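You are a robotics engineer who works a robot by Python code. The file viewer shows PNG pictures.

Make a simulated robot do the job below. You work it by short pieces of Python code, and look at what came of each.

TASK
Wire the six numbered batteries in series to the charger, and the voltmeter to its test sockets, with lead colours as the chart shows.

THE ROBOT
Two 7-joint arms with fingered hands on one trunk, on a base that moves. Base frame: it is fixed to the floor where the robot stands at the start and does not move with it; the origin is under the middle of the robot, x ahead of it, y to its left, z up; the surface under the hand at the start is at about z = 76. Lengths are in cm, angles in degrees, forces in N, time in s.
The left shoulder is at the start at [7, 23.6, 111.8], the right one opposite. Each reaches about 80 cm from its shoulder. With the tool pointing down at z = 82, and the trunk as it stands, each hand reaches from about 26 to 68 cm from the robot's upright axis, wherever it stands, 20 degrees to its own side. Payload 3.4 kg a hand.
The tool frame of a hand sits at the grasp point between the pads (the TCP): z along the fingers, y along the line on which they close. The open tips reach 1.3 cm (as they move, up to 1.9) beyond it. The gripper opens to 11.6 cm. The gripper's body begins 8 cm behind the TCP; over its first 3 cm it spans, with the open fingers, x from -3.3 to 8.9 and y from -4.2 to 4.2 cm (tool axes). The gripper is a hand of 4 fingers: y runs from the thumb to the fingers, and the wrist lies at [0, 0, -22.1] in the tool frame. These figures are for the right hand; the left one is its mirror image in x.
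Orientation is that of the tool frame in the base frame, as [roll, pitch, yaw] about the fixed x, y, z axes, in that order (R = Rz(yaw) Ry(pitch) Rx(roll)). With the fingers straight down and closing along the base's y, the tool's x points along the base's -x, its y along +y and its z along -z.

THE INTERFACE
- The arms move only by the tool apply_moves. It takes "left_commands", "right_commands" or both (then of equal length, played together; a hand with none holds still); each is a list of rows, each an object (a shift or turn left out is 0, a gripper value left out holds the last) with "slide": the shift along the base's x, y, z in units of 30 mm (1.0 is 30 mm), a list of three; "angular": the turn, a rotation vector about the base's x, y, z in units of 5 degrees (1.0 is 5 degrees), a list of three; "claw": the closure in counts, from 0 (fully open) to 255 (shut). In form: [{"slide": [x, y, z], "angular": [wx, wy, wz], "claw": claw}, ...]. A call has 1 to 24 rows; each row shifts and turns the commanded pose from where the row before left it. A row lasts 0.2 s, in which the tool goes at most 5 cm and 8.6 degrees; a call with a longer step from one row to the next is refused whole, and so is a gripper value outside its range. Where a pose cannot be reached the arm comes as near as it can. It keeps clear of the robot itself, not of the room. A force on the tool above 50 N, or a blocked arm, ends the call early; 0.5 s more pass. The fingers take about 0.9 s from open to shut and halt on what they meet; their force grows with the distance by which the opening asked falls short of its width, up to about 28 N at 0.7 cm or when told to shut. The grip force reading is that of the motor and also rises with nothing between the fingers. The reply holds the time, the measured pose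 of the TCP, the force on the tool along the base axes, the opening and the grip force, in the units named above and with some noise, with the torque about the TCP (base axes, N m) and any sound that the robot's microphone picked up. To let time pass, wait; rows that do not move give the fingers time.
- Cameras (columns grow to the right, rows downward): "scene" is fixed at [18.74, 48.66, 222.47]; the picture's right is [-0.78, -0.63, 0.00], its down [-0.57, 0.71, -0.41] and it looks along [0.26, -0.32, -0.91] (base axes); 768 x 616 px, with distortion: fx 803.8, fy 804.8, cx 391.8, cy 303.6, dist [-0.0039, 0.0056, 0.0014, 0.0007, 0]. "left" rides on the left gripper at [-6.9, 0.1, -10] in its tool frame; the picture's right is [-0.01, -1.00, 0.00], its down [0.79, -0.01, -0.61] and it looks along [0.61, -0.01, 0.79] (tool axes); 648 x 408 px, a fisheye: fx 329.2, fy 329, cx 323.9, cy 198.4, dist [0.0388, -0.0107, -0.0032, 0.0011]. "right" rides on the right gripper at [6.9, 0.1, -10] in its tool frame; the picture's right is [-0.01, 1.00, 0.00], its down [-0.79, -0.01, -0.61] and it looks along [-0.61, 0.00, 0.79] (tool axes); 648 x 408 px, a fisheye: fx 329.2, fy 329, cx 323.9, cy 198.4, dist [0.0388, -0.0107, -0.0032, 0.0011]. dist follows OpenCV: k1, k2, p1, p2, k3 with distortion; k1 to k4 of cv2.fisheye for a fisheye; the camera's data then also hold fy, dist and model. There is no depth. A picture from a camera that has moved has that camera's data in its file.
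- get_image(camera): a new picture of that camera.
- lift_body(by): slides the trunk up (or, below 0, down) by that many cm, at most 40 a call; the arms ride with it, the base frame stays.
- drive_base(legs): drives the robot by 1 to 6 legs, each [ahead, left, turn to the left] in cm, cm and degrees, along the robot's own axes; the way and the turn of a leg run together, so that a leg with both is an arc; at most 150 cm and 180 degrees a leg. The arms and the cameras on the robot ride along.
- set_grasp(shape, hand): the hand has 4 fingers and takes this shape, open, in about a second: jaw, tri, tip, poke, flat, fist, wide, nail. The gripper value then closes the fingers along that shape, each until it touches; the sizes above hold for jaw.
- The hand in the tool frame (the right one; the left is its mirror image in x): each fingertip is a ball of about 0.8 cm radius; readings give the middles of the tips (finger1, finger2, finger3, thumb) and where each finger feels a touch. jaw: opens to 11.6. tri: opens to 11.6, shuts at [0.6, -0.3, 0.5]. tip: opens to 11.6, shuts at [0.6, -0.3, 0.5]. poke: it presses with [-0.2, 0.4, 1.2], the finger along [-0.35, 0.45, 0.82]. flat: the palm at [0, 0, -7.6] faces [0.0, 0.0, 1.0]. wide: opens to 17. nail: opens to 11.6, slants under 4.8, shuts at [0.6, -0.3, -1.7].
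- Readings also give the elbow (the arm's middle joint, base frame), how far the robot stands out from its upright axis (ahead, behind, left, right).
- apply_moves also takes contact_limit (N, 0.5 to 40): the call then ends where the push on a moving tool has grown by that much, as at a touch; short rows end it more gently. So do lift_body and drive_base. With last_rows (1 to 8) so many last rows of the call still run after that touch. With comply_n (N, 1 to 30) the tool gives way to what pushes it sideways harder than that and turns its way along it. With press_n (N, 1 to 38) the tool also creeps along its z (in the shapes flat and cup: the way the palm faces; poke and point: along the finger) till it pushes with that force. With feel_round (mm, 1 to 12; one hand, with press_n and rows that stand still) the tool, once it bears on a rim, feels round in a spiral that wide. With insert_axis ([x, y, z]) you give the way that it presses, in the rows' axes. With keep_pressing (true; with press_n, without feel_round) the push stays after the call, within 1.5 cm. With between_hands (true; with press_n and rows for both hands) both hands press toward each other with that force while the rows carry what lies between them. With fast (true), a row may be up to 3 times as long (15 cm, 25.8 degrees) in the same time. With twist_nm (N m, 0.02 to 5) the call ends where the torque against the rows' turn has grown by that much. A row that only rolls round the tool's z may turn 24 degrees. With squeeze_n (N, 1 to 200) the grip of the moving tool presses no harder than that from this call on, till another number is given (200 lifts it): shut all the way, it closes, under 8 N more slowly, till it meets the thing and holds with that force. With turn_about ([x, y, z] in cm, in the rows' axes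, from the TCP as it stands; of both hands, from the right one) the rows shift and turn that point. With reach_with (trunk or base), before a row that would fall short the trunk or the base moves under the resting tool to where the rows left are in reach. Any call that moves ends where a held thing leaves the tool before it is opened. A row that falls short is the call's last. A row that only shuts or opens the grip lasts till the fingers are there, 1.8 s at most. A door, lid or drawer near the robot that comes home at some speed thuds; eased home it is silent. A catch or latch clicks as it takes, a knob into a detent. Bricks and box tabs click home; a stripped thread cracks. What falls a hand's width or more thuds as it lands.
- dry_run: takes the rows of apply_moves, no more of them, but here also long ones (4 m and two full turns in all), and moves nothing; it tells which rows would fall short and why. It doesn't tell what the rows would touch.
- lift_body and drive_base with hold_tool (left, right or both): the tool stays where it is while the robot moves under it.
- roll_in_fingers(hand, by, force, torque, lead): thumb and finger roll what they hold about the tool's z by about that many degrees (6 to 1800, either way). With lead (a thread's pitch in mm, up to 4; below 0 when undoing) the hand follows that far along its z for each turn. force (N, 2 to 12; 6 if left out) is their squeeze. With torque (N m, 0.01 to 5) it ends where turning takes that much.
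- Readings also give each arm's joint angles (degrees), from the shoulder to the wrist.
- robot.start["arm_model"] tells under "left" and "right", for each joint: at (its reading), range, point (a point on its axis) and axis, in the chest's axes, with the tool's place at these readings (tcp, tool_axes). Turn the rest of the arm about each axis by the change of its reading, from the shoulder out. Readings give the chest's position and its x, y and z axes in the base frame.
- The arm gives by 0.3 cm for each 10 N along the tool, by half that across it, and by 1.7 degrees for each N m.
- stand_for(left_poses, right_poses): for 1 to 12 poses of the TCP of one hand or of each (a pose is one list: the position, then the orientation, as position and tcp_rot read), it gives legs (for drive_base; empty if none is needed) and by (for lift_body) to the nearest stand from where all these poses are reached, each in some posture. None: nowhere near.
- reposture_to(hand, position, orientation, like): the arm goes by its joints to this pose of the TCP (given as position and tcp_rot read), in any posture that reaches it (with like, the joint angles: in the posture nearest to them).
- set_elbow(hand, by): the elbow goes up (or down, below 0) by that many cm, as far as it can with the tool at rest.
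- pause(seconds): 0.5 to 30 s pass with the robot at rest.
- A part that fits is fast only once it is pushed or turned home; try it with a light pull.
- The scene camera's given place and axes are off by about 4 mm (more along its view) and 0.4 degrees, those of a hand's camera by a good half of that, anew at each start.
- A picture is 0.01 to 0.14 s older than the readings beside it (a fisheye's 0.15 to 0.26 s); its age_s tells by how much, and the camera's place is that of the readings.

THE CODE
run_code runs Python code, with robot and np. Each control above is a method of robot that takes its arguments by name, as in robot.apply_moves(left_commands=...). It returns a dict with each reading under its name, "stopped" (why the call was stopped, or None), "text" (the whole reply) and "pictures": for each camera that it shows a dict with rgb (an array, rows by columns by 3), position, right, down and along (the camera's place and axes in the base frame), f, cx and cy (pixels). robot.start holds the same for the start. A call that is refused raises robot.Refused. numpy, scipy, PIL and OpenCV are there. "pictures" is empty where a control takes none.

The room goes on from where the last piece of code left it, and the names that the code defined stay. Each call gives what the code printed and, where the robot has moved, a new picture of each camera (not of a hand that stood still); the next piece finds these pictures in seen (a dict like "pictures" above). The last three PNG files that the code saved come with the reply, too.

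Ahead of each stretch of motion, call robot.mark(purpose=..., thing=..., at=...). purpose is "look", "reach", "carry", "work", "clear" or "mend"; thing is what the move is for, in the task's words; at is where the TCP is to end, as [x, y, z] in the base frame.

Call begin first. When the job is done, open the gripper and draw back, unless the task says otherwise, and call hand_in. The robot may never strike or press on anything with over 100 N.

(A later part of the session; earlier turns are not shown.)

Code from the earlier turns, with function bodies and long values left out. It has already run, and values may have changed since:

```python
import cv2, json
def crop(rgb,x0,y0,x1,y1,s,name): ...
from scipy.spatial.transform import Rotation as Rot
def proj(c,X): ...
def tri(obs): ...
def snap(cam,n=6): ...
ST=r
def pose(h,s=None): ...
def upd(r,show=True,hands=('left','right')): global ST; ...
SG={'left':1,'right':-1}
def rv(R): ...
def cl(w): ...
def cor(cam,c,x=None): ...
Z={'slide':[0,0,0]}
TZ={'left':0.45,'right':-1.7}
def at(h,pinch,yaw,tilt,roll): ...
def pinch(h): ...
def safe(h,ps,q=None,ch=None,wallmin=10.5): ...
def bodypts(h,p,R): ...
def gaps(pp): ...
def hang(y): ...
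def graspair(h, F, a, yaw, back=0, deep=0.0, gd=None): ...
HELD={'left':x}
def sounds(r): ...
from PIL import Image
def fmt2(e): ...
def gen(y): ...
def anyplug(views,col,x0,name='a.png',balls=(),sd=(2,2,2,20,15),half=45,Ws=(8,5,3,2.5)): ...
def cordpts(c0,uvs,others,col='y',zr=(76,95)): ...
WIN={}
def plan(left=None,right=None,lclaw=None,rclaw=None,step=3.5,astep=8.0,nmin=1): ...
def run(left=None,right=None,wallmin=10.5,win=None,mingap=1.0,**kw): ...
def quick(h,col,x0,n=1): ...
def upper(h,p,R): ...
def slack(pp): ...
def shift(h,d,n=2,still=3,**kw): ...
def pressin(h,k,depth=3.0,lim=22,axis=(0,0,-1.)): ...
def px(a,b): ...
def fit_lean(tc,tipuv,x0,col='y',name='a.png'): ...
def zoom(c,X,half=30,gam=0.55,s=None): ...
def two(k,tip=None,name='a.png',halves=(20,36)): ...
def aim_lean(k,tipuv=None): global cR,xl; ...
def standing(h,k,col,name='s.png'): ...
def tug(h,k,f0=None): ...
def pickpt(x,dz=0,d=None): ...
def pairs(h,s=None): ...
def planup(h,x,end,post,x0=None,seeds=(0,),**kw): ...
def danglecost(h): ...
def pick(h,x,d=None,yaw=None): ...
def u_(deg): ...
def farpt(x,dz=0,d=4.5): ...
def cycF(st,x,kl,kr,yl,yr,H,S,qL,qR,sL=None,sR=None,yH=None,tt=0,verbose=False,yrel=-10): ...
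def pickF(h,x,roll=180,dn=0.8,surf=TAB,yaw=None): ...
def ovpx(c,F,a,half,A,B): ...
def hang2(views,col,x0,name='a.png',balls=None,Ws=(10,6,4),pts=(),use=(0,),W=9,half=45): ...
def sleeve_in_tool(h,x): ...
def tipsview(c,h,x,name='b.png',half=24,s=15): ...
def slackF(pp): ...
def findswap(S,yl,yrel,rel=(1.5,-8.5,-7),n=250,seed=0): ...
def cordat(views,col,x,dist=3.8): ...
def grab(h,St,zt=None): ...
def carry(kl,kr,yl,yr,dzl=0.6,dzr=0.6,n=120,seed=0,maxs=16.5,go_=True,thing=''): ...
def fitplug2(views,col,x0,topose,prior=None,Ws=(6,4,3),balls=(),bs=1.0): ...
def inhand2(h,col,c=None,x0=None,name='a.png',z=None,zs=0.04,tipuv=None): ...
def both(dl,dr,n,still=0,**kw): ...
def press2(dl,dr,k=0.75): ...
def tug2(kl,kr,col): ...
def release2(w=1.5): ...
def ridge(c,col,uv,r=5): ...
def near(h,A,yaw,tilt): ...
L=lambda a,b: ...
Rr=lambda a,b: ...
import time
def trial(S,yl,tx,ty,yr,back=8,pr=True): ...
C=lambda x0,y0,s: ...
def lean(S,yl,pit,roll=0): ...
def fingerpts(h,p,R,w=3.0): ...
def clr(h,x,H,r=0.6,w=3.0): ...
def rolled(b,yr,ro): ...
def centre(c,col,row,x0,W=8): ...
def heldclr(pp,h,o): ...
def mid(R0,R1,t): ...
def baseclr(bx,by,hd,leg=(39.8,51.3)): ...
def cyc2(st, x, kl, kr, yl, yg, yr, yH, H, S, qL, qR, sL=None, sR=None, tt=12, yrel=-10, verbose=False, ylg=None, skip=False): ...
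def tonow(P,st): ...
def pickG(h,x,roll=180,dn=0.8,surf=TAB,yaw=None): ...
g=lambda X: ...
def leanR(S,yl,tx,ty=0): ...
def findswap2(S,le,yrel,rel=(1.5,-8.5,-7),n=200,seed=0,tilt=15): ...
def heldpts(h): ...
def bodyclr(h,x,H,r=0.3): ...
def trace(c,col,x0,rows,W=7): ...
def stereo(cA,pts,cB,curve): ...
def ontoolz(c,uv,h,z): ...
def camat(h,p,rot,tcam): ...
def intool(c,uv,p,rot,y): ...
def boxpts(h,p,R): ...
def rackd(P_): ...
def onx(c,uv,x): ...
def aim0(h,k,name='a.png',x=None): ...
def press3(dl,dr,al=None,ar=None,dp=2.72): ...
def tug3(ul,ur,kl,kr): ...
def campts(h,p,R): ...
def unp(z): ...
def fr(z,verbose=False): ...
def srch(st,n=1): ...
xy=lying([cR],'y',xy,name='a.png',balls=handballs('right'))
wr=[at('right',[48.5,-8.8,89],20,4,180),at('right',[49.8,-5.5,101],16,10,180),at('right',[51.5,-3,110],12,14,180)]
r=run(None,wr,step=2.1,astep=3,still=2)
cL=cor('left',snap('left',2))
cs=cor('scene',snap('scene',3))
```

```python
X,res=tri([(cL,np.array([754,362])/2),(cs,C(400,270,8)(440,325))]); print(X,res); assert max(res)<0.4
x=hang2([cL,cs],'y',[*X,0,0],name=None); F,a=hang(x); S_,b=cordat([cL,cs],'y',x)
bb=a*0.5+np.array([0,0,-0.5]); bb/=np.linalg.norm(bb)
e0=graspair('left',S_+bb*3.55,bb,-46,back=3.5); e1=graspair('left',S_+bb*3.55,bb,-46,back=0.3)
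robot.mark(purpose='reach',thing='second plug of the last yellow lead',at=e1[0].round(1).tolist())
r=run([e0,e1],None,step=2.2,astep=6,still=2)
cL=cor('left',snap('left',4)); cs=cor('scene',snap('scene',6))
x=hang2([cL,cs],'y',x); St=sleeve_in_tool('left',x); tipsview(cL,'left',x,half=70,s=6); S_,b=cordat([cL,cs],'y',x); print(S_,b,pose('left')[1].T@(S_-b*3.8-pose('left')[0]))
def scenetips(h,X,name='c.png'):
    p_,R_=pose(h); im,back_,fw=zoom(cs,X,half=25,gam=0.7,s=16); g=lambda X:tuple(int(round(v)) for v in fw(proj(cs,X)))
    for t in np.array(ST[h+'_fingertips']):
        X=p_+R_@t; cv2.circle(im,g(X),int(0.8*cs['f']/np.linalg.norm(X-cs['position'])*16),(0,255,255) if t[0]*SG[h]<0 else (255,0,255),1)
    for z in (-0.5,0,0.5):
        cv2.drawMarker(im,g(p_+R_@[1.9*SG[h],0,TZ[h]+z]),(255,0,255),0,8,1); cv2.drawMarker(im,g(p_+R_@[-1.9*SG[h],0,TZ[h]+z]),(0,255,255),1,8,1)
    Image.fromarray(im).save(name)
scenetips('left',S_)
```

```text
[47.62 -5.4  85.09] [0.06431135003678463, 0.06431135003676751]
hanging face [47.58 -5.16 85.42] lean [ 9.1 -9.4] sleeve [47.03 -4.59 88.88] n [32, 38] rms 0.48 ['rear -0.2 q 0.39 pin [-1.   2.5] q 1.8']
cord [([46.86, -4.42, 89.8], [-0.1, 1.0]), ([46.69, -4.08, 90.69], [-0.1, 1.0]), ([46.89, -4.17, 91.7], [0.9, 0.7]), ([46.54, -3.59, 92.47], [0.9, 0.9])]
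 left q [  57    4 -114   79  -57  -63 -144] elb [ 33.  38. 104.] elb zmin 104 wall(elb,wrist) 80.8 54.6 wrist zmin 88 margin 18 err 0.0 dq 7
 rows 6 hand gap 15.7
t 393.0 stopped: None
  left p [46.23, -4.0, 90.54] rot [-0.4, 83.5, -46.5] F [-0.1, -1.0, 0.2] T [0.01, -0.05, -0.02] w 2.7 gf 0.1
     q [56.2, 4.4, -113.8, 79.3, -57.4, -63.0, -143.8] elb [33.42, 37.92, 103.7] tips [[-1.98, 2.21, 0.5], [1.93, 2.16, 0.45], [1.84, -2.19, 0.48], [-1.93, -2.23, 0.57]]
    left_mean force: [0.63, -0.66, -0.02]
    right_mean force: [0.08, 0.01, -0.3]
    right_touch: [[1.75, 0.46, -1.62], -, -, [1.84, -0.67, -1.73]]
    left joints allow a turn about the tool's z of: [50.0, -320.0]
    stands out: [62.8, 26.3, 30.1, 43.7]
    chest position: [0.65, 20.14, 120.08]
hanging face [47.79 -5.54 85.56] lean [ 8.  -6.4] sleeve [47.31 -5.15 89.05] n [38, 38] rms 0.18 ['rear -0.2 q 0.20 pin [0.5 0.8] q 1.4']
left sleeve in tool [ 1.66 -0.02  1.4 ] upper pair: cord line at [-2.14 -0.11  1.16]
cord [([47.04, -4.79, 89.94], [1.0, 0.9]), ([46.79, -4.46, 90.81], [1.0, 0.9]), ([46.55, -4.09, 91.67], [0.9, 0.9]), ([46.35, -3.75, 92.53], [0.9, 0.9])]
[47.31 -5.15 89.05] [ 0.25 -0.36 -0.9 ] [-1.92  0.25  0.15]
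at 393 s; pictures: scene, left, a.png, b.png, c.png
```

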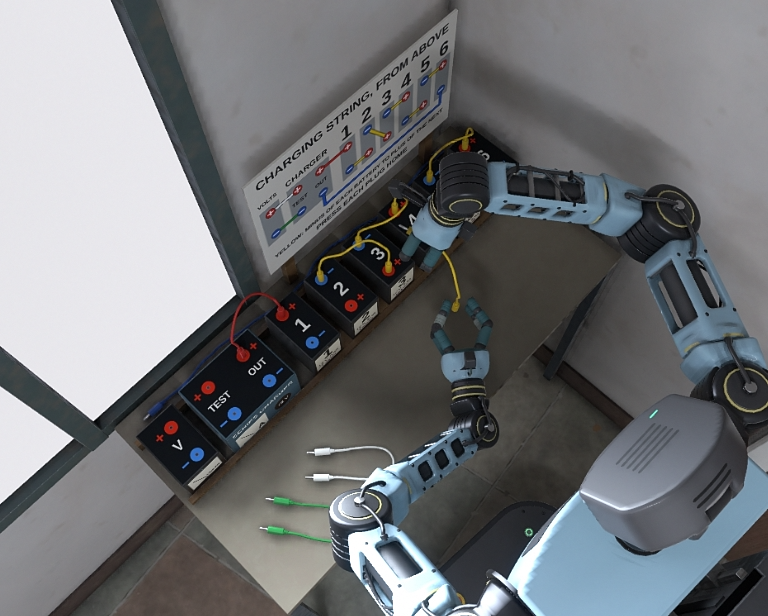

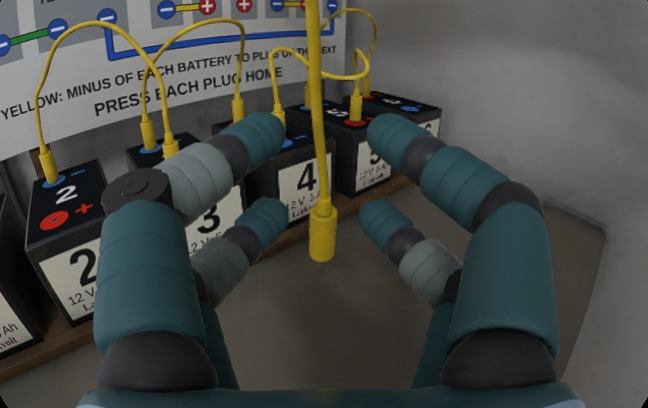

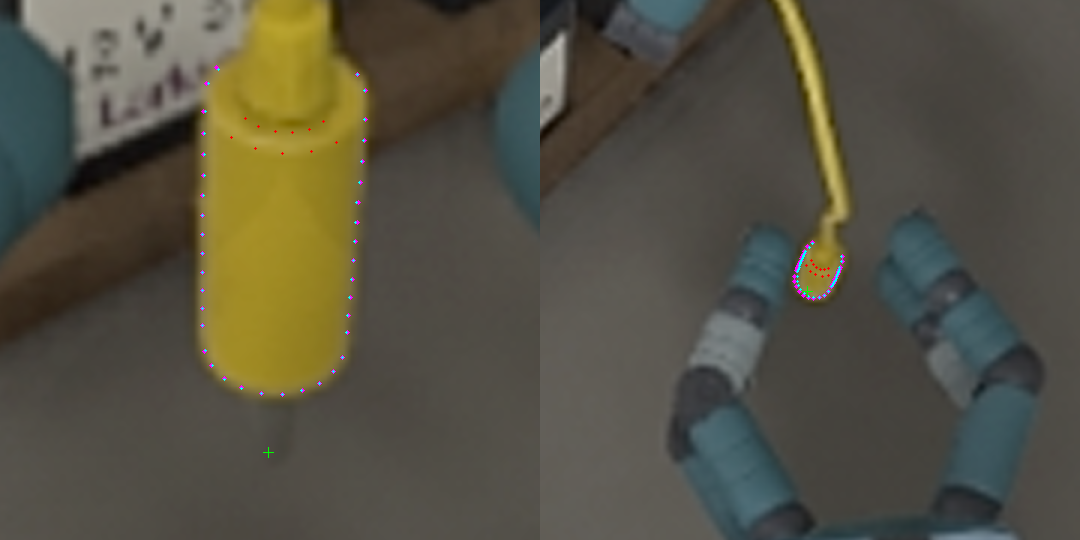

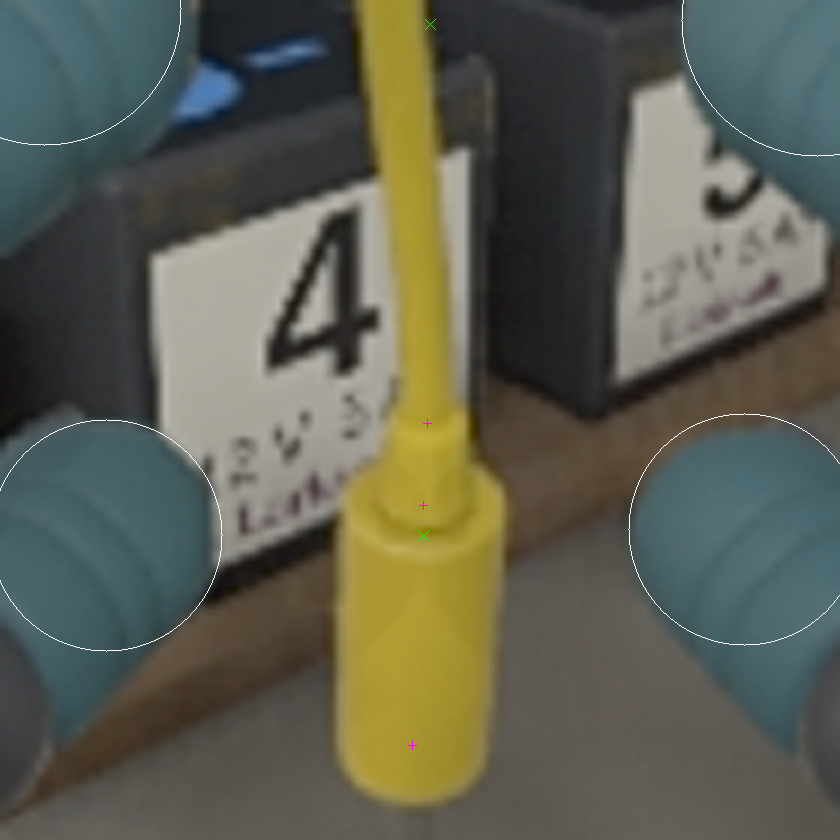

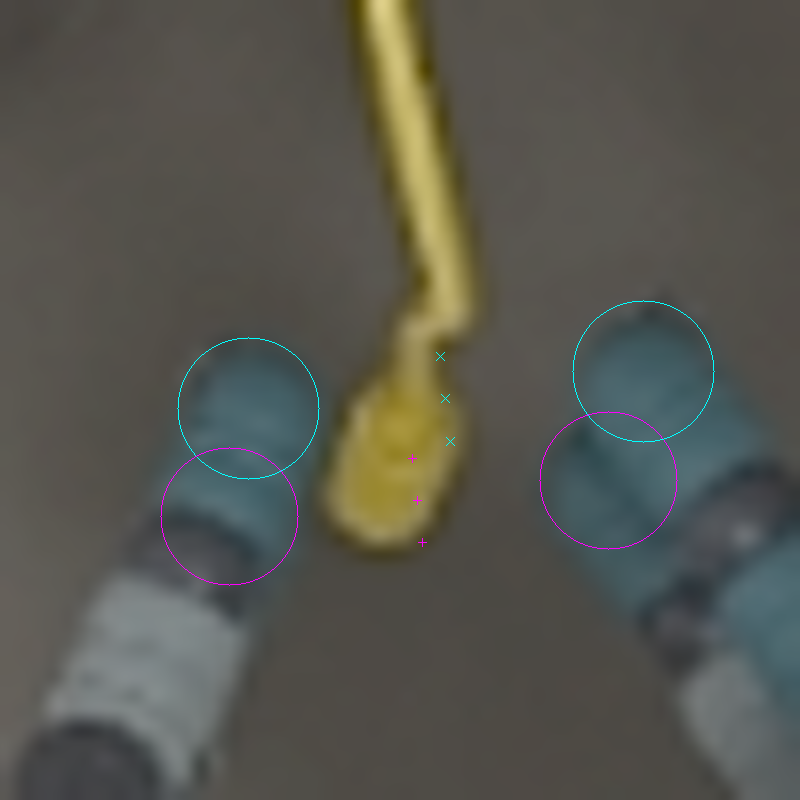

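```python
cR=cor('right',snap('right',6)); im,back_,fw=zoom(cR,S_+[0,0,3],half=45,s=9)
p_,R_=pose('left'); g=lambda X:tuple(int(round(v)) for v in fw(proj(cR,X))); im0=im.copy()
for z,col in ((0.15,(255,0,0)),(0.65,(0,255,0)),(1.15,(0,128,255))): cv2.drawMarker(im,g(p_+R_@[-2.1,0.25,z]),col,0,10,1)
for t in (0,2.75,3.55): cv2.drawMarker(im,g(hang(x)[0]-hang(x)[1]*t),(255,0,255),1,10,1)
for t in np.array(ST['left_fingertips']):
    X=p_+R_@t; cv2.circle(im,g(X),int(0.8*cR['f']/np.linalg.norm(X-cR['position'])*9),(255,255,255),1)
Image.fromarray(np.hstack([im,im0])).save('a.png')
```

```text
at 393 s; pictures: a.png
```

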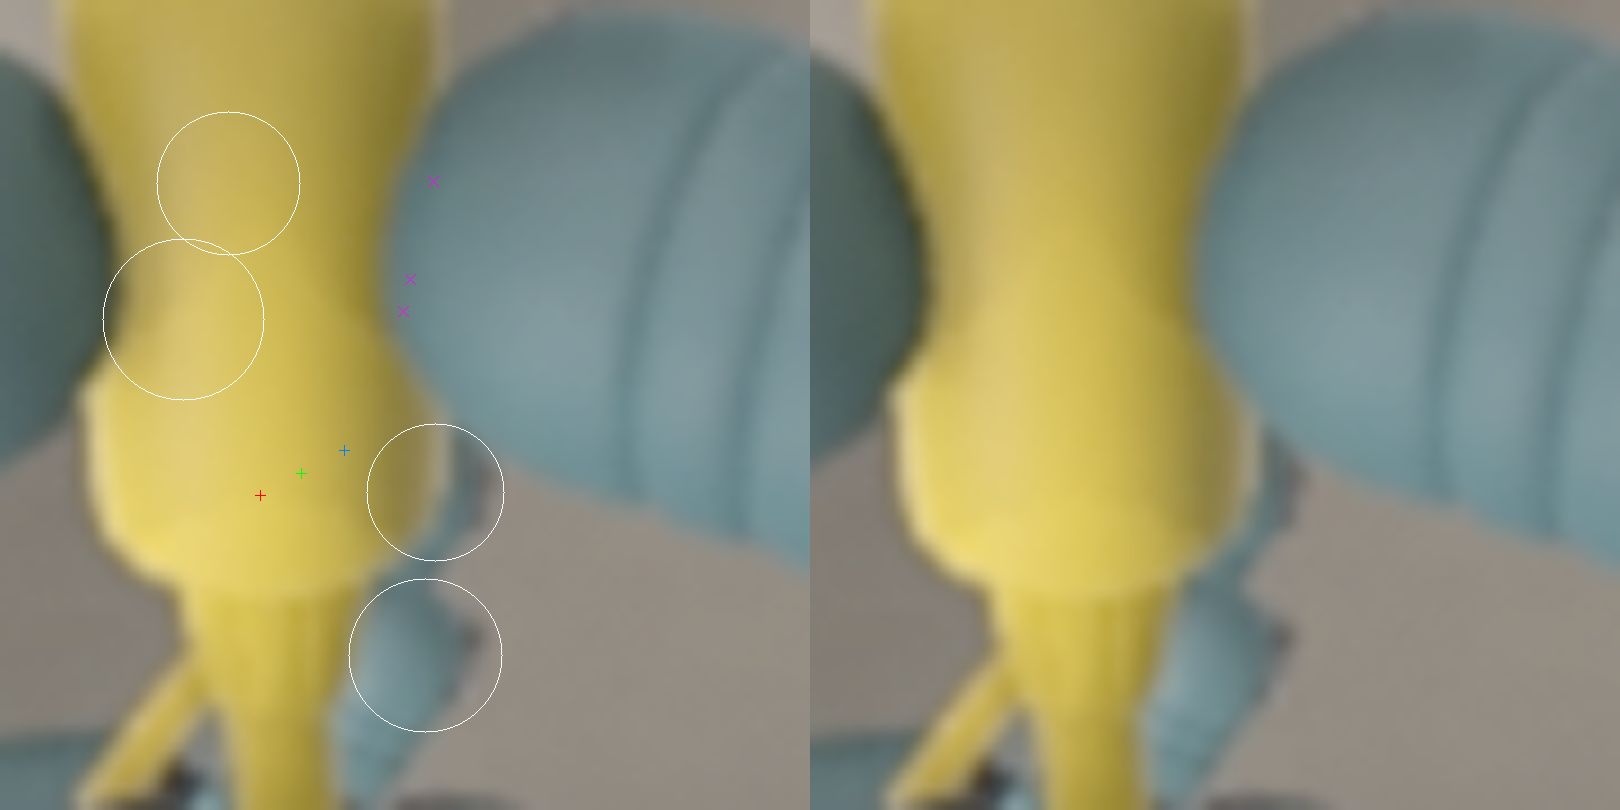

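```python
Sw=p_+R_@np.array([1.68,0.0,1.42]); bt=np.array([3.8,-0.12,0.5]); bb=R_@bt/np.linalg.norm(bt)
e1=graspair('left',Sw+bb*3.55,bb,-46)
r=run([e1],None,step=1.2,astep=4,still=2)
cL=cor('left',snap('left',4)); cs=cor('scene',snap('scene',6))
x=hang2([cL,cs],'y',x,name=None); St=sleeve_in_tool('left',x); tipsview(cL,'left',x,half=70,s=6); scenetips('left',S_)
```

```text
left q [  53    0 -115   69  -66  -67 -134] elb [ 32.  36. 103.] elb zmin 103 wall(elb,wrist) 78.9 53.7 wrist zmin 86 margin 23 err 0.0 dq 5
 rows 2 hand gap 15.7
t 393.8 stopped: None
  left p [46.86, -4.43, 90.78] rot [-6.9, 75.9, -52.8] F [0.2, -0.2, -0.2] T [-0.02, 0.01, -0.01] w 2.7 gf 0.0
     q [53.6, 0.1, -114.9, 69.2, -66.3, -66.9, -133.8] elb [31.78, 36.01, 102.76] tips [[-1.98, 2.21, 0.5], [1.93, 2.16, 0.45], [1.84, -2.19, 0.48], [-1.93, -2.23, 0.57]]
    left_mean force: [0.43, -0.44, -0.09]
    right_mean force: [0.26, 0.0, 0.04]
    right_touch: [[1.83, 0.42, -1.64], -, -, [1.89, -0.63, -1.6]]
    left joints allow a turn about the tool's z of: [40.0, -310.0]
    stands out: [62.8, 26.3, 29.8, 43.7]
    chest position: [0.64, 20.13, 120.08]
hanging face [47.84 -5.76 85.41] lean [ 7.7 -6.5] sleeve [47.37 -5.36 88.91] n [38, 38] rms 0.40 ['rear 0.0 q 0.20 pin [ 1.2 -3. ] q 1.8']
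left sleeve in tool [ 2.07 -0.22  0.54] upper pair: cord line at [-1.71 -0.4   0.8 ]
at 394 s; pictures: scene, left, b.png, c.png
```

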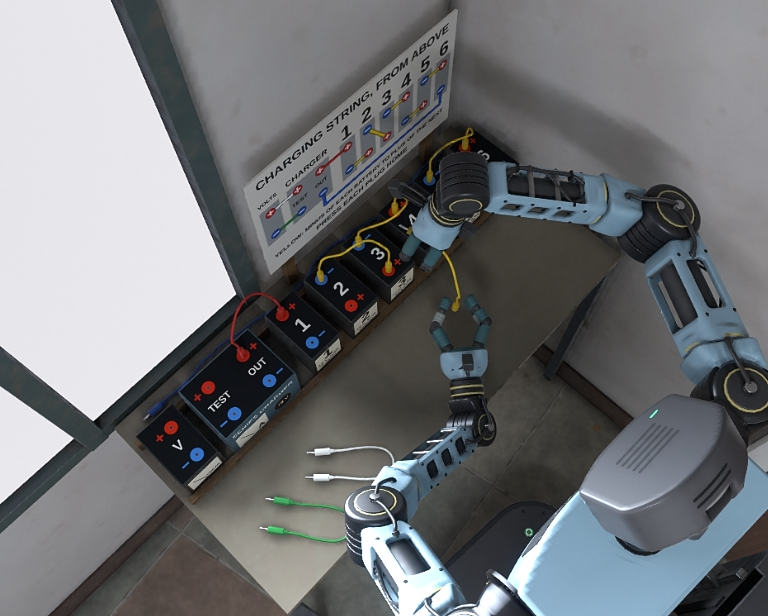

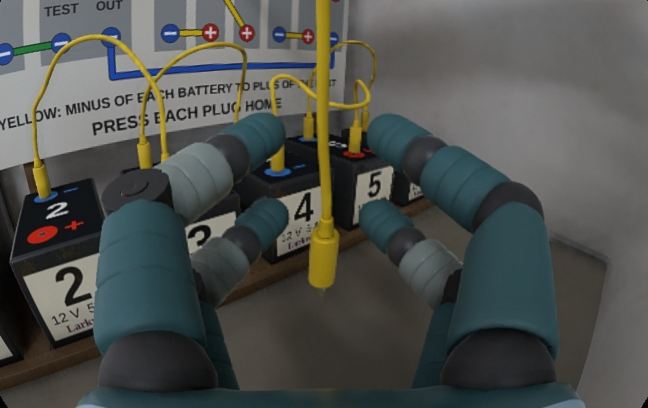

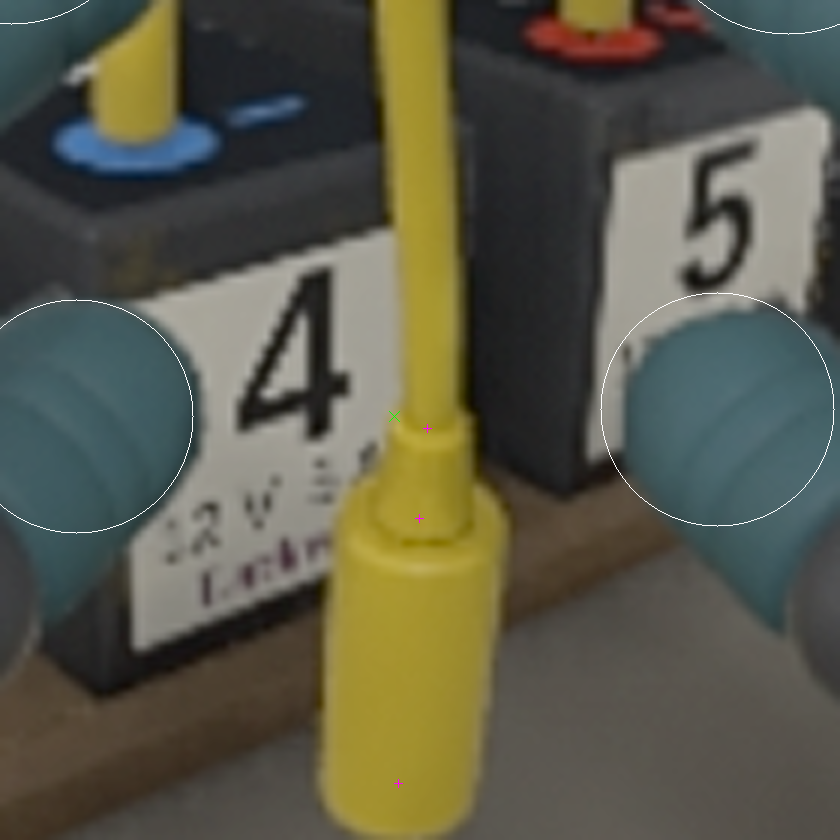

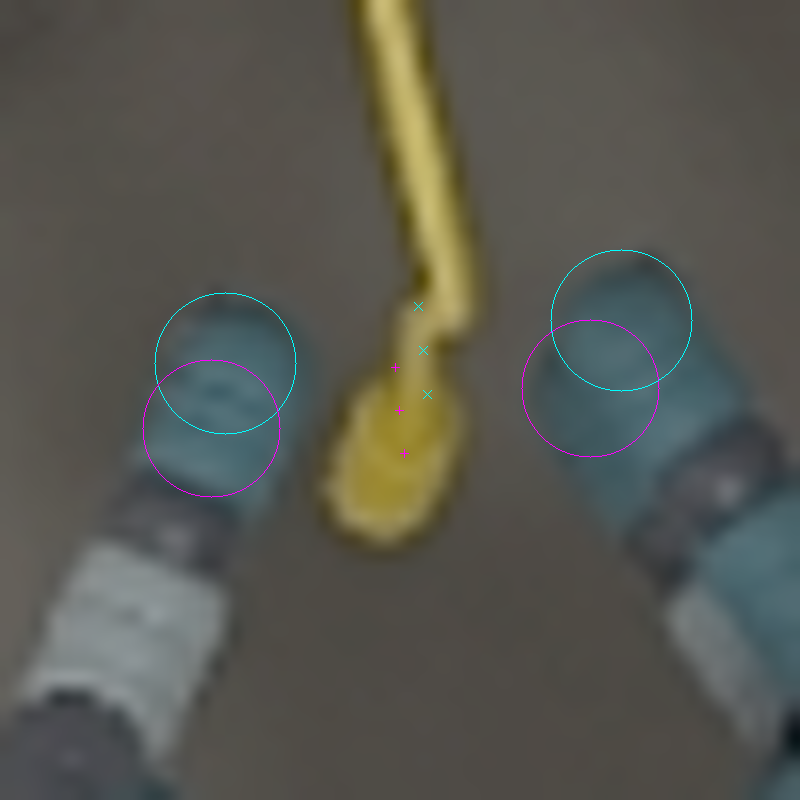

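```python
r=grab('left',[2.03,-0.1,0.6])
HELD['left'],tc=inhand2('left','y',x0=[3.5,0,0.5,0,0]); print(pinch('left'),pinch('right'),pairs('right'))
S=np.array([54.5,11,101.5]); le=leanR(S,-46,9,-3); wl,wr,win=findswap2(S,le,-3,rel=(1,-10.5,-7))
```

```text
moved [-0.02 -0.13 -0.11] (1.76, 1.4) [None, [2.0, 0.12, 0.75], [2.0, -0.52, 0.68], None] [[-1.95, 0.86, 0.6], [1.83, 0.72, 0.52], [1.85, -1.04, 0.46], [-1.89, -0.54, 0.63]] []
left in hand: d 3.54 y -0.25 z 0.71 yaw 2.2 pitch -10.1 tip [ 6.96 -0.06 -0.18] n 31 rms 0.22 bias -0.09 rear shift -1.0 q 0.26 pin off [ 0.   -0.75] q 2.2
[47.24 -5.23 88.96] [ 51.49  -3.03 109.82] (1.48, 2.4)
gap 2.8 slack 17.9 rows 10 via [56.9 -9.5 98.3] {'left': (np.float64(0.0), 1)}
 left q [  85   42 -113  118  -32  -46 -163] elb [ 36.  55. 117.] elb zmin 104 wall(elb,wrist) 81.1 53.6 wrist zmin 85 margin 9 err 0.0 dq 8
 right q [ 76  24 -79  76  66 -82 134] elb [ 27. -17. 114.] elb zmin 114 wall(elb,wrist) 21.0 35.5 wrist zmin 115 margin 20 err 0.0 dq 5
[15.8 12.6 10.   8.2  6.1  5.6  6.   4.8  3.5  2.8  3.1] [17.9 14.8 12.4 11.1 11.3 12.9 14.6 13.9 13.7 14.  14.7] [20.4 17.2 14.2 12.  10.   8.4  7.6  5.7  4.2  3.4  3.2]
at 396 s; pictures: scene, left
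```

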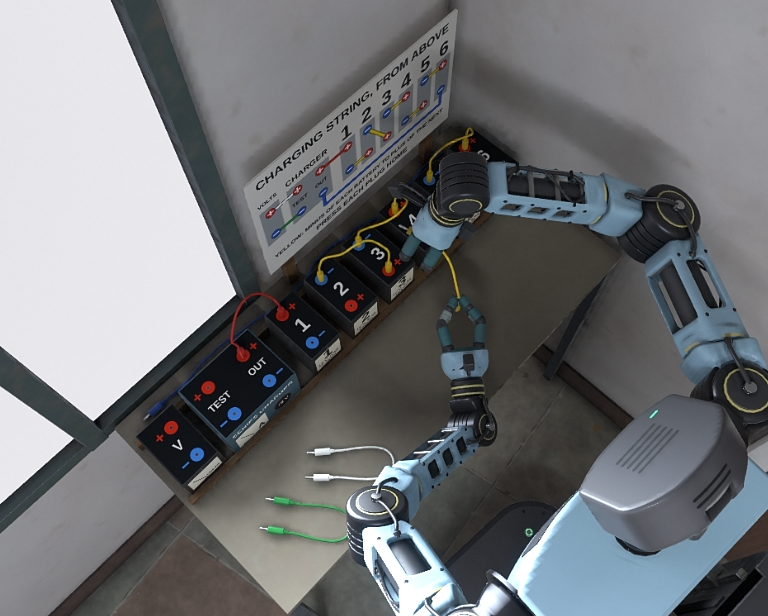

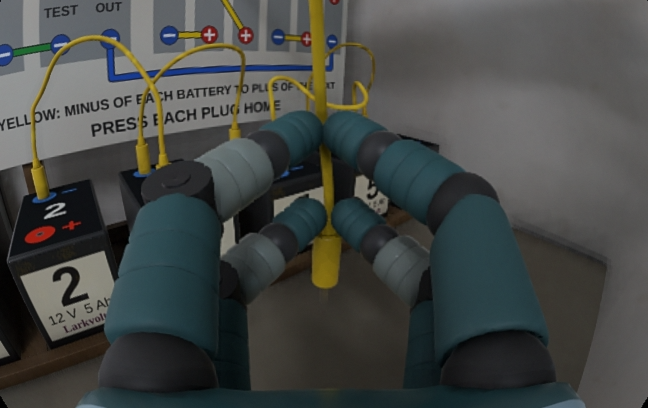

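```python
robot.mark(purpose='mend',thing='left grip on the yellow plug',at=pose('left')[0].round(1).tolist())
r=upd(robot.apply_moves(left_commands=[{'claw':cl(2.2)}]),False)
p_,R_=pose('left'); Sw=p_+R_@np.array([1.9,-0.05,0.62]); bt=np.array([3.8,0,-0.33]); bb=R_@bt/np.linalg.norm(bt)
r=run([graspair('left',Sw+bb*3.55,bb,-46)],None,step=1.2,astep=4,still=3)
time.sleep(1); cL=cor('left',snap('left',4)); cs=cor('scene',snap('scene',8))
x=hang2([cL,cs],'y',x,name='a.png'); St=sleeve_in_tool('left',x); tipsview(cL,'left',x,half=70,s=6); scenetips('left',S_)
```

```text
left q [  55    2 -113   74  -60  -63 -139] elb [ 32.  37. 103.] elb zmin 103 wall(elb,wrist) 79.2 53.6 wrist zmin 85 margin 24 err 0.0 dq 3
 rows 2 hand gap 15.7
t 398.3 stopped: None
  left p [46.99, -4.97, 90.67] rot [-11.5, 81.0, -57.0] F [-0.1, 0.2, 0.0] T [0.01, 0.01, -0.01] w 2.41 gf 0.2
     q [54.8, 1.7, -112.9, 74.0, -60.3, -63.2, -139.5] elb [32.53, 36.95, 103.31] tips [[-1.96, 1.9, 0.38], [1.86, 1.93, 0.4], [1.87, -1.89, 0.38], [-1.98, -2.03, 0.39]]
    left_mean force: [-0.09, -0.06, 0.14]
    right_mean force: [-0.27, 0.24, -0.22]
    right_touch: [[1.83, 0.47, -1.63], -, -, [1.89, -0.62, -1.76]]
    left joints allow a turn about the tool's z of: [50.0, -310.0]
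    stands out: [62.8, 26.3, 29.8, 43.7]
    chest position: [0.65, 20.14, 120.08]
hanging face [47.84 -5.99 84.97] lean [ 4.  -1.9] sleeve [47.6  -5.87 88.51] n [38, 38] rms 0.42 ['rear -0.2 q 0.20 pin [-0.8 -1.5] q 1.8']
left sleeve in tool [ 2.31 -0.13  0.72] upper pair: cord line at [-1.48 -0.35  1.03]
at 398 s; pictures: scene, left, a.png, b.png, c.png
```

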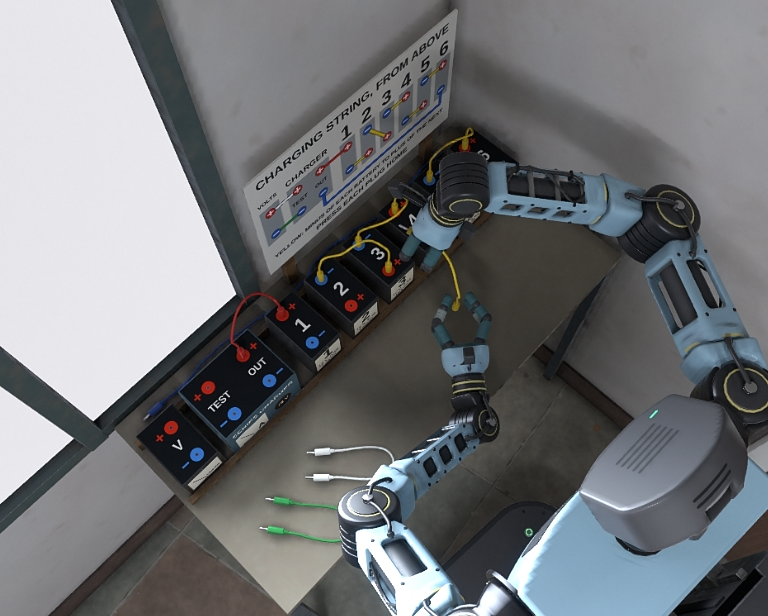

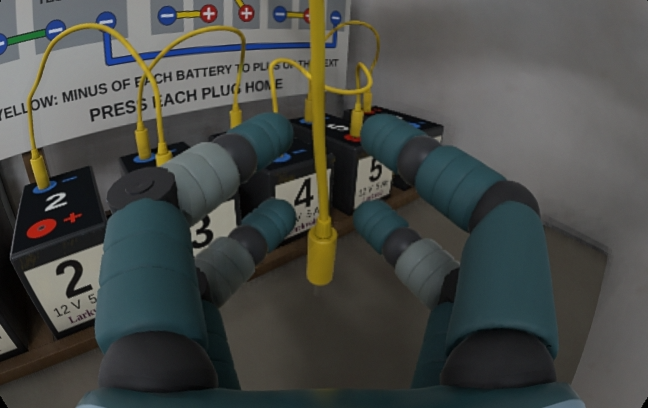

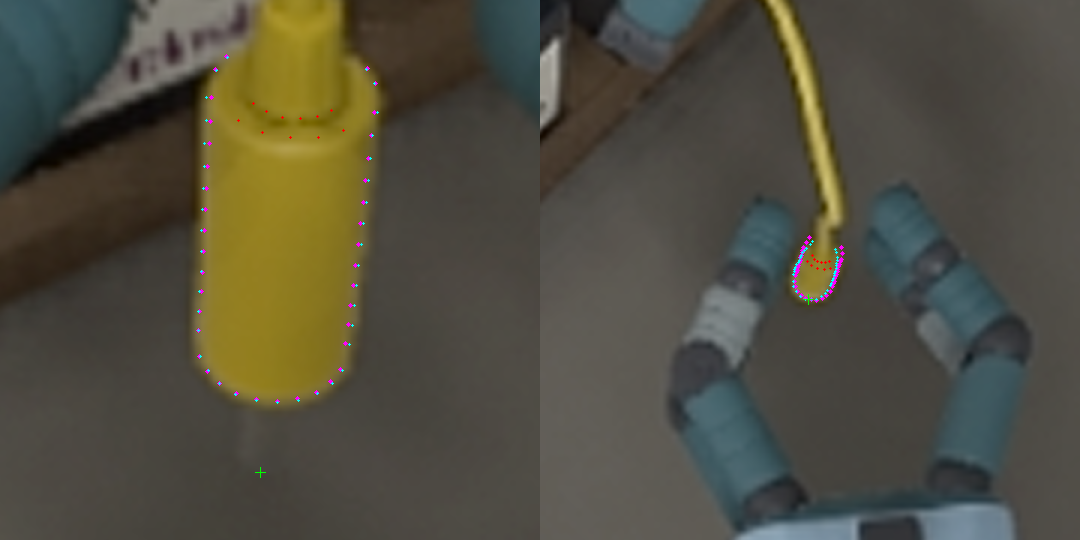

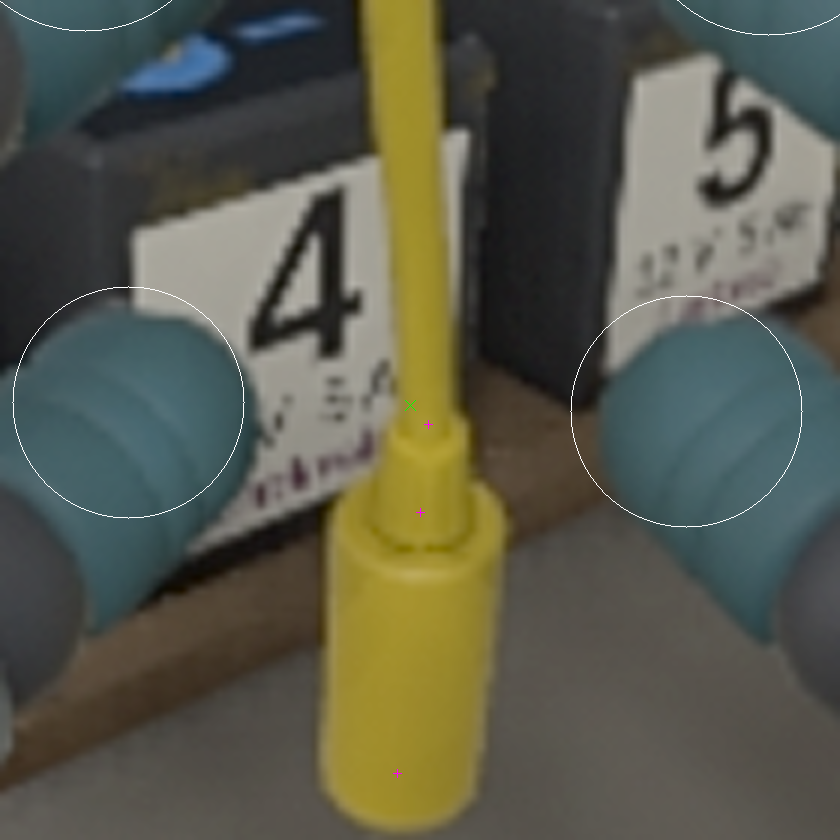

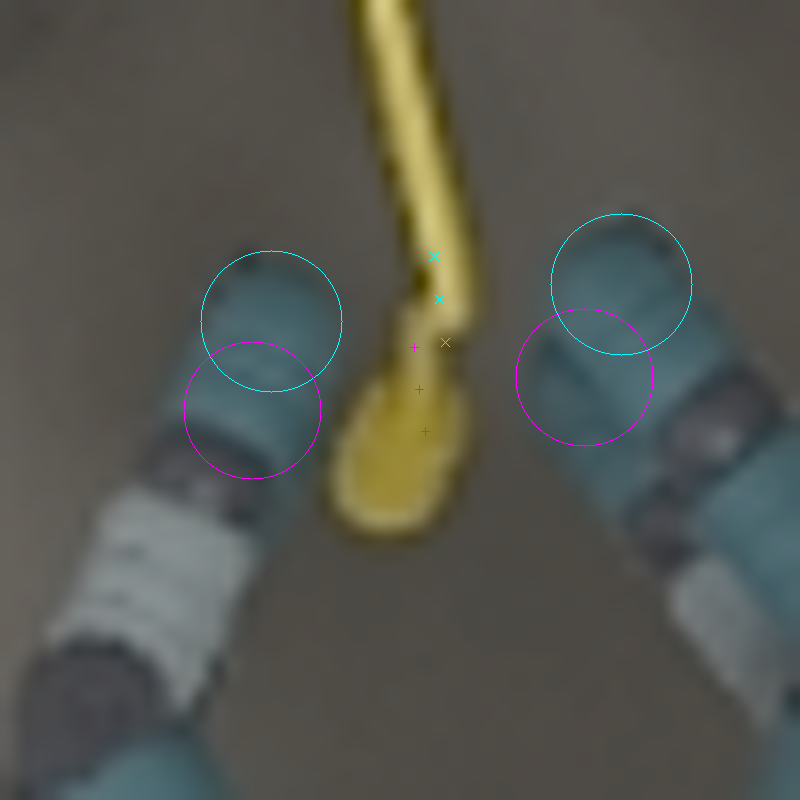

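```python
r=grab('left',[2.17,-0.05,0.64],zt=0.52)
HELD['left'],tc=inhand2('left','y',x0=[3.5,0,0.5,0,0]); print(pinch('left'),pinch('right'),pairs('right'))
```

```text
moved [ 0.07 -0.15 -0.25] (1.77, 1.51) [None, [1.97, 0.23, 0.28], [1.88, -0.48, 0.38], None] [[-1.98, 0.7, 0.56], [1.92, 0.77, 0.44], [1.83, -1.0, 0.38], [-1.84, -0.81, 0.55]] []
left in hand: d 3.32 y -0.23 z 0.33 yaw 5.0 pitch -6.0 tip [ 6.77  0.2  -0.18] n 30 rms 0.16 bias 0.00 rear shift -3.0 q 0.20 pin off [ 0.25 -0.25] q 2.1
[47.48 -5.59 88.85] [ 51.49  -3.03 109.82] (1.48, 2.4)
at 400 s; pictures: scene, left
```

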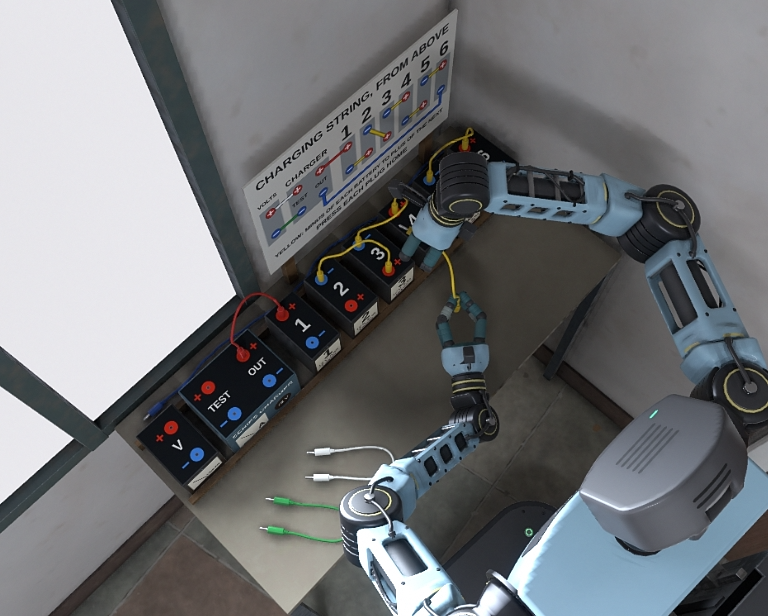

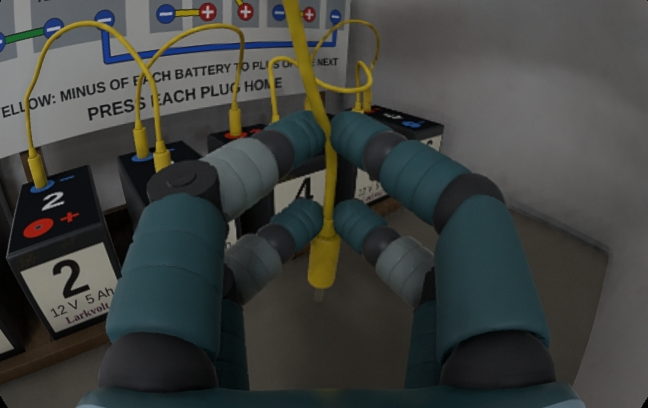

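```python
def poly(P_,d=1.0):
    P_=np.array(P_,float); return np.vstack([np.linspace(a,b,max(2,int(np.linalg.norm(b-a)/d)+1)) for a,b in zip(P_[:-1],P_[1:])])
CORDS=np.vstack([poly([[71.4,5.3,85],[71.4,5.3,92],[69,2.5,97],[65.5,-1.5,97.5],[62.8,-4,93],[62.6,-4.2,85]]),poly([[61.8,-14.4,85],[62,-15.5,92],[58,-16.5,94],[55.5,-18.5,92.5],[56.7,-21,91.5],[59,-23,94],[61,-24.7,90],[61,-24.7,85]]),poly([[72.1,26.1,86],[72.3,26,93],[72.5,21,99],[72.3,15.7,93],[72.2,15.5,85]])])
def findswap3(S,le,yrel,rel=(1.5,-8.5,-7),n=160,seed=0,tilt=15):
    rng=np.random.default_rng(seed); S=np.array(S,float); P0=pinch('right'); R0=pose('right')[1]; end=at('right',S+rel,yrel,tilt,180); res=[]
    for i in range(n):
        v=(P0+S+rel)/2+rng.normal(0,1,3)*[3,4,3]+[0,-3,1]; Rm=Rot.from_rotvec(rv(end[1]@R0.T)*rng.uniform(0.3,0.7)).as_matrix()@R0
        wr=[(v-Rm@np.array([-1.9,0,TZ['right']]),Rm),end]; win={'left':(rng.choice([0,0.1,0.2,0.3]),1)}
        WIN.update(win); out,pp,k=plan([le],wr,step=2.6,astep=7); WIN.clear()
        g=gaps(pp).min(); s=slackF(pp).max(); ln=np.linalg.norm(v-P0)+np.linalg.norm(S+rel-v)
        oc=min(min(np.linalg.norm(CORDS-(p+R@[5,0,-1.6]),axis=1).min(),(np.linalg.norm(bodypts('right',p,R)[0][:,None]-CORDS[None],axis=2).min(1)-bodypts('right',p,R)[1]).min()) for p,R in pp['right'])
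        res.append((ln*0.3+k*0.3+max(0,3-g)*10+max(0,s-18.5)*10+max(0,3-oc)*8,wr,win,g,s,k,v,pp,oc))
    res.sort(key=lambda x:x[0]); b=res[0]; print('gap %.1f slack %.1f rows %d via %s cords %.1f'%(b[3],b[4],b[5],b[6].round(1),b[8]),b[2]); safe('left',b[7]['left']); safe('right',b[7]['right']); print(gaps(b[7]).round(1),slackF(b[7]).round(1),heldclr(b[7],'left','right')); return [le],b[1],b[2]
S=np.array([53,12,101.5]); le=leanR(S,-48,9,-3); wl,wr,win=findswap3(S,le,-3,rel=(0.5,-11.5,-7))
```

```text
gap 3.4 slack 17.9 rows 10 via [54.9 -9.5 97.3] cords 4.2 {'left': (np.float64(0.0), 1)}
 left q [  85   46 -114  122  -35  -44 -162] elb [ 35.  56. 117.] elb zmin 104 wall(elb,wrist) 81.7 53.4 wrist zmin 87 margin 10 err 0.0 dq 8
 right q [ 76  27 -79  83  66 -83 138] elb [ 26. -19. 114.] elb zmin 114 wall(elb,wrist) 20.0 35.1 wrist zmin 115 margin 20 err 0.0 dq 6
[15.8 12.4  9.5  7.7  5.3  4.6  5.7  5.   3.9  3.4  3.7] [17.9 14.5 11.8 10.3 10.6 12.4 14.9 14.5 14.4 14.7 15.3] [20.4 16.9 13.8 11.4  9.3  7.7  7.6  6.1  5.   4.5  4.4]
at 400 s; pictures: none, as the robot has not moved
```

```python
robot.mark(purpose='carry',thing='last yellow lead',at=le[0].round(1).tolist())
r=run(wl,wr,win=win,step=2.4,astep=6); print(pairs('left'),pairs('right'),sounds(r))
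r=upd(robot.apply_moves(right_commands=[{'claw':cl(3.0)}]+[Z]*1),False); TZ['right']=-1.72; print(sounds(r),pairs('left'))
G=S+[0.3,-4,-10.5]; yr=35; e0=at('right',G-u_(yr)*6,yr,90,180)
wr=[at('right',S+[-1.5,-14,-7],0,28,180),at('right',G-u_(yr)*6+[1,-6,2],yr*0.6,62,180),e0]
out,pp,n=plan(None,wr,step=2.8,astep=7.5); print(min(bodyclr('right',x_,CORDS) for x_ in pp['right']))
robot.mark(purpose='reach',thing='free plug of the last yellow lead',at=at('right',G,yr,90,180)[0].round(1).tolist())
r=run(None,wr,step=2.8,astep=7.5,still=2); time.sleep(2.5)
```

```text
left q [  85   46 -114  122  -35  -44 -162] elb [ 35.  56. 117.] elb zmin 104 wall(elb,wrist) 81.5 53.4 wrist zmin 87 margin 10 err 0.0 dq 7
 right q [ 76  27 -79  83  66 -83 138] elb [ 26. -19. 114.] elb zmin 114 wall(elb,wrist) 20.0 35.2 wrist zmin 115 margin 20 err 0.0 dq 5
 rows 11 hand gap 3.4
t 403.0 stopped: None
  left p [52.7, 12.24, 103.45] rot [121.3, 80.6, 73.2] F [0.3, -0.2, -0.2] T [0.02, 0.01, -0.02] w 0.0 gf 15.1
     q [85.7, 46.4, -114.7, 122.1, -34.5, -44.0, -161.8] elb [34.63, 56.34, 117.49] tips [[-1.98, 0.7, 0.56], [1.92, 0.77, 0.44], [1.83, -1.0, 0.38], [-1.87, -0.85, 0.55]]
  right p [55.58, 0.49, 93.72] rot [-179.8, -15.0, -2.9] F [0.0, 0.8, 0.4] T [0.0, 0.01, -0.03] w 0.66 gf 4.8
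     q [74.4, 27.2, -77.0, 83.3, 64.7, -83.5, 137.0] elb [26.07, -18.29, 113.85] tips [[1.95, 1.2, -1.86], [-2.01, 0.72, -1.83], [-1.89, -0.76, -1.78], [1.85, -1.2, -1.73]]
    left_touch: [-, [1.98, 0.21, 0.25], [1.85, -0.37, 0.32], -]
    right_touch: [[1.82, 0.62, -1.69], -, -, [1.82, -0.62, -1.69]]
    left joints allow a turn about the tool's z of: [40.0, -360.0]
    right joints allow a turn about the tool's z of: [70.0, -310.0]
    stands out: [64.2, 26.3, 48.7, 40.7]
    chest position: [0.71, 20.29, 120.19]
(1.77, 1.55) (1.48, 2.4) []
[] (1.77, 1.55)
5.8
 right q [  1  35 -32 106 -47  10 166] elb [  4. -19.  97.] elb zmin 97 wall(elb,wrist) 12.9 35.2 wrist zmin 93 margin 2 err 0.0 dq 17
 rows 12 hand gap 3.6
t 407.3 stopped: None
  right p [50.11, 5.5, 93.05] rot [-154.2, -89.6, 9.2] F [0.1, 0.5, -0.1] T [0.03, 0.0, 0.01] w 3.04 gf 0.0
     q [4.2, 37.7, -35.9, 106.3, -30.1, 7.6, 152.6] elb [4.33, -19.93, 97.44] tips [[1.95, 2.35, -1.73], [-1.91, 2.3, -1.77], [-1.85, -2.29, -1.64], [1.86, -2.33, -1.69]]
    left_mean force: [-0.06, -0.29, -0.2]
    left_touch: [-, [2.04, 0.21, 0.27], [1.85, -0.44, 0.29], -]
    right_mean force: [-0.04, -0.53, 0.3]
    right joints allow a turn about the tool's z of: [110.0, -360.0]
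    stands out: [54.8, 26.3, 48.7, 46.7]
    chest position: [0.68, 20.11, 120.06]
at 407 s; pictures: scene, right, left
```

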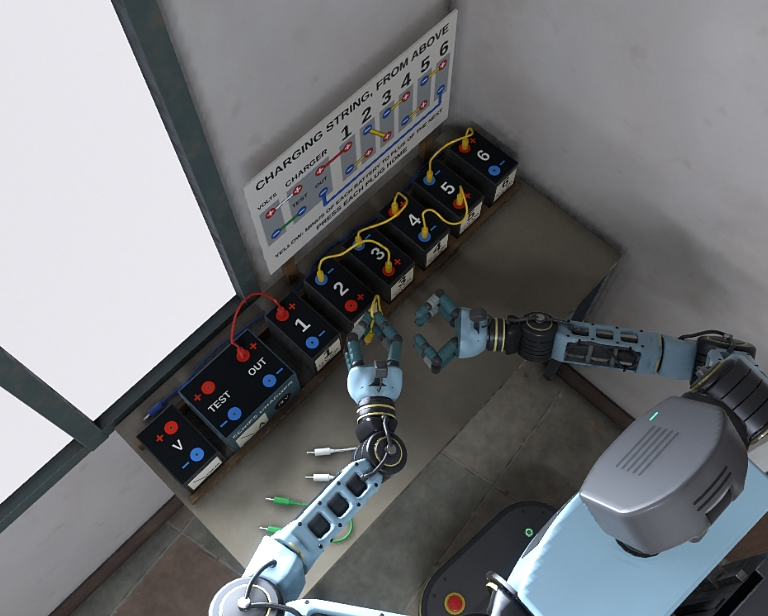

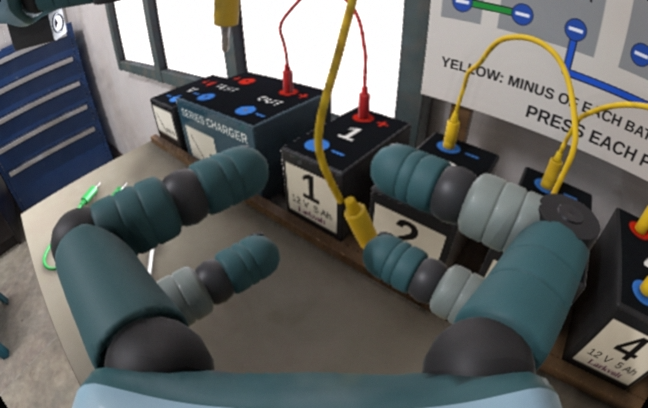

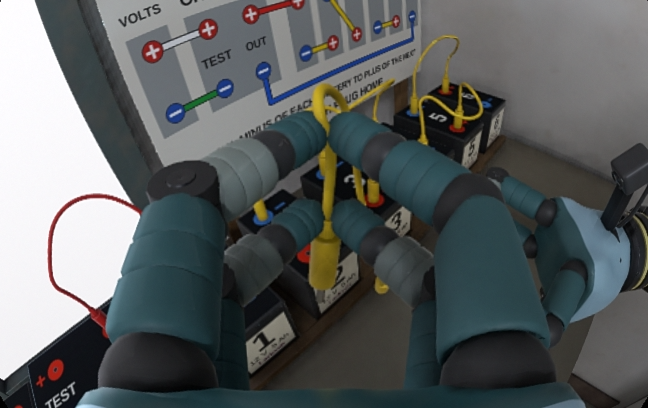

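```python
time.sleep(2.5); cL=cor('left',snap('left',4)); cR=cor('right',snap('right',4)); cs=cor('scene',snap('scene',4))
crop(cL['rgb'],310,150,430,310,6,'a.png'); crop(cR['rgb'],280,60,420,280,4,'b.png'); crop(cs['rgb'],340,285,420,365,10,'c.png')
```

```text
at 409 s; pictures: a.png, b.png, c.png
```

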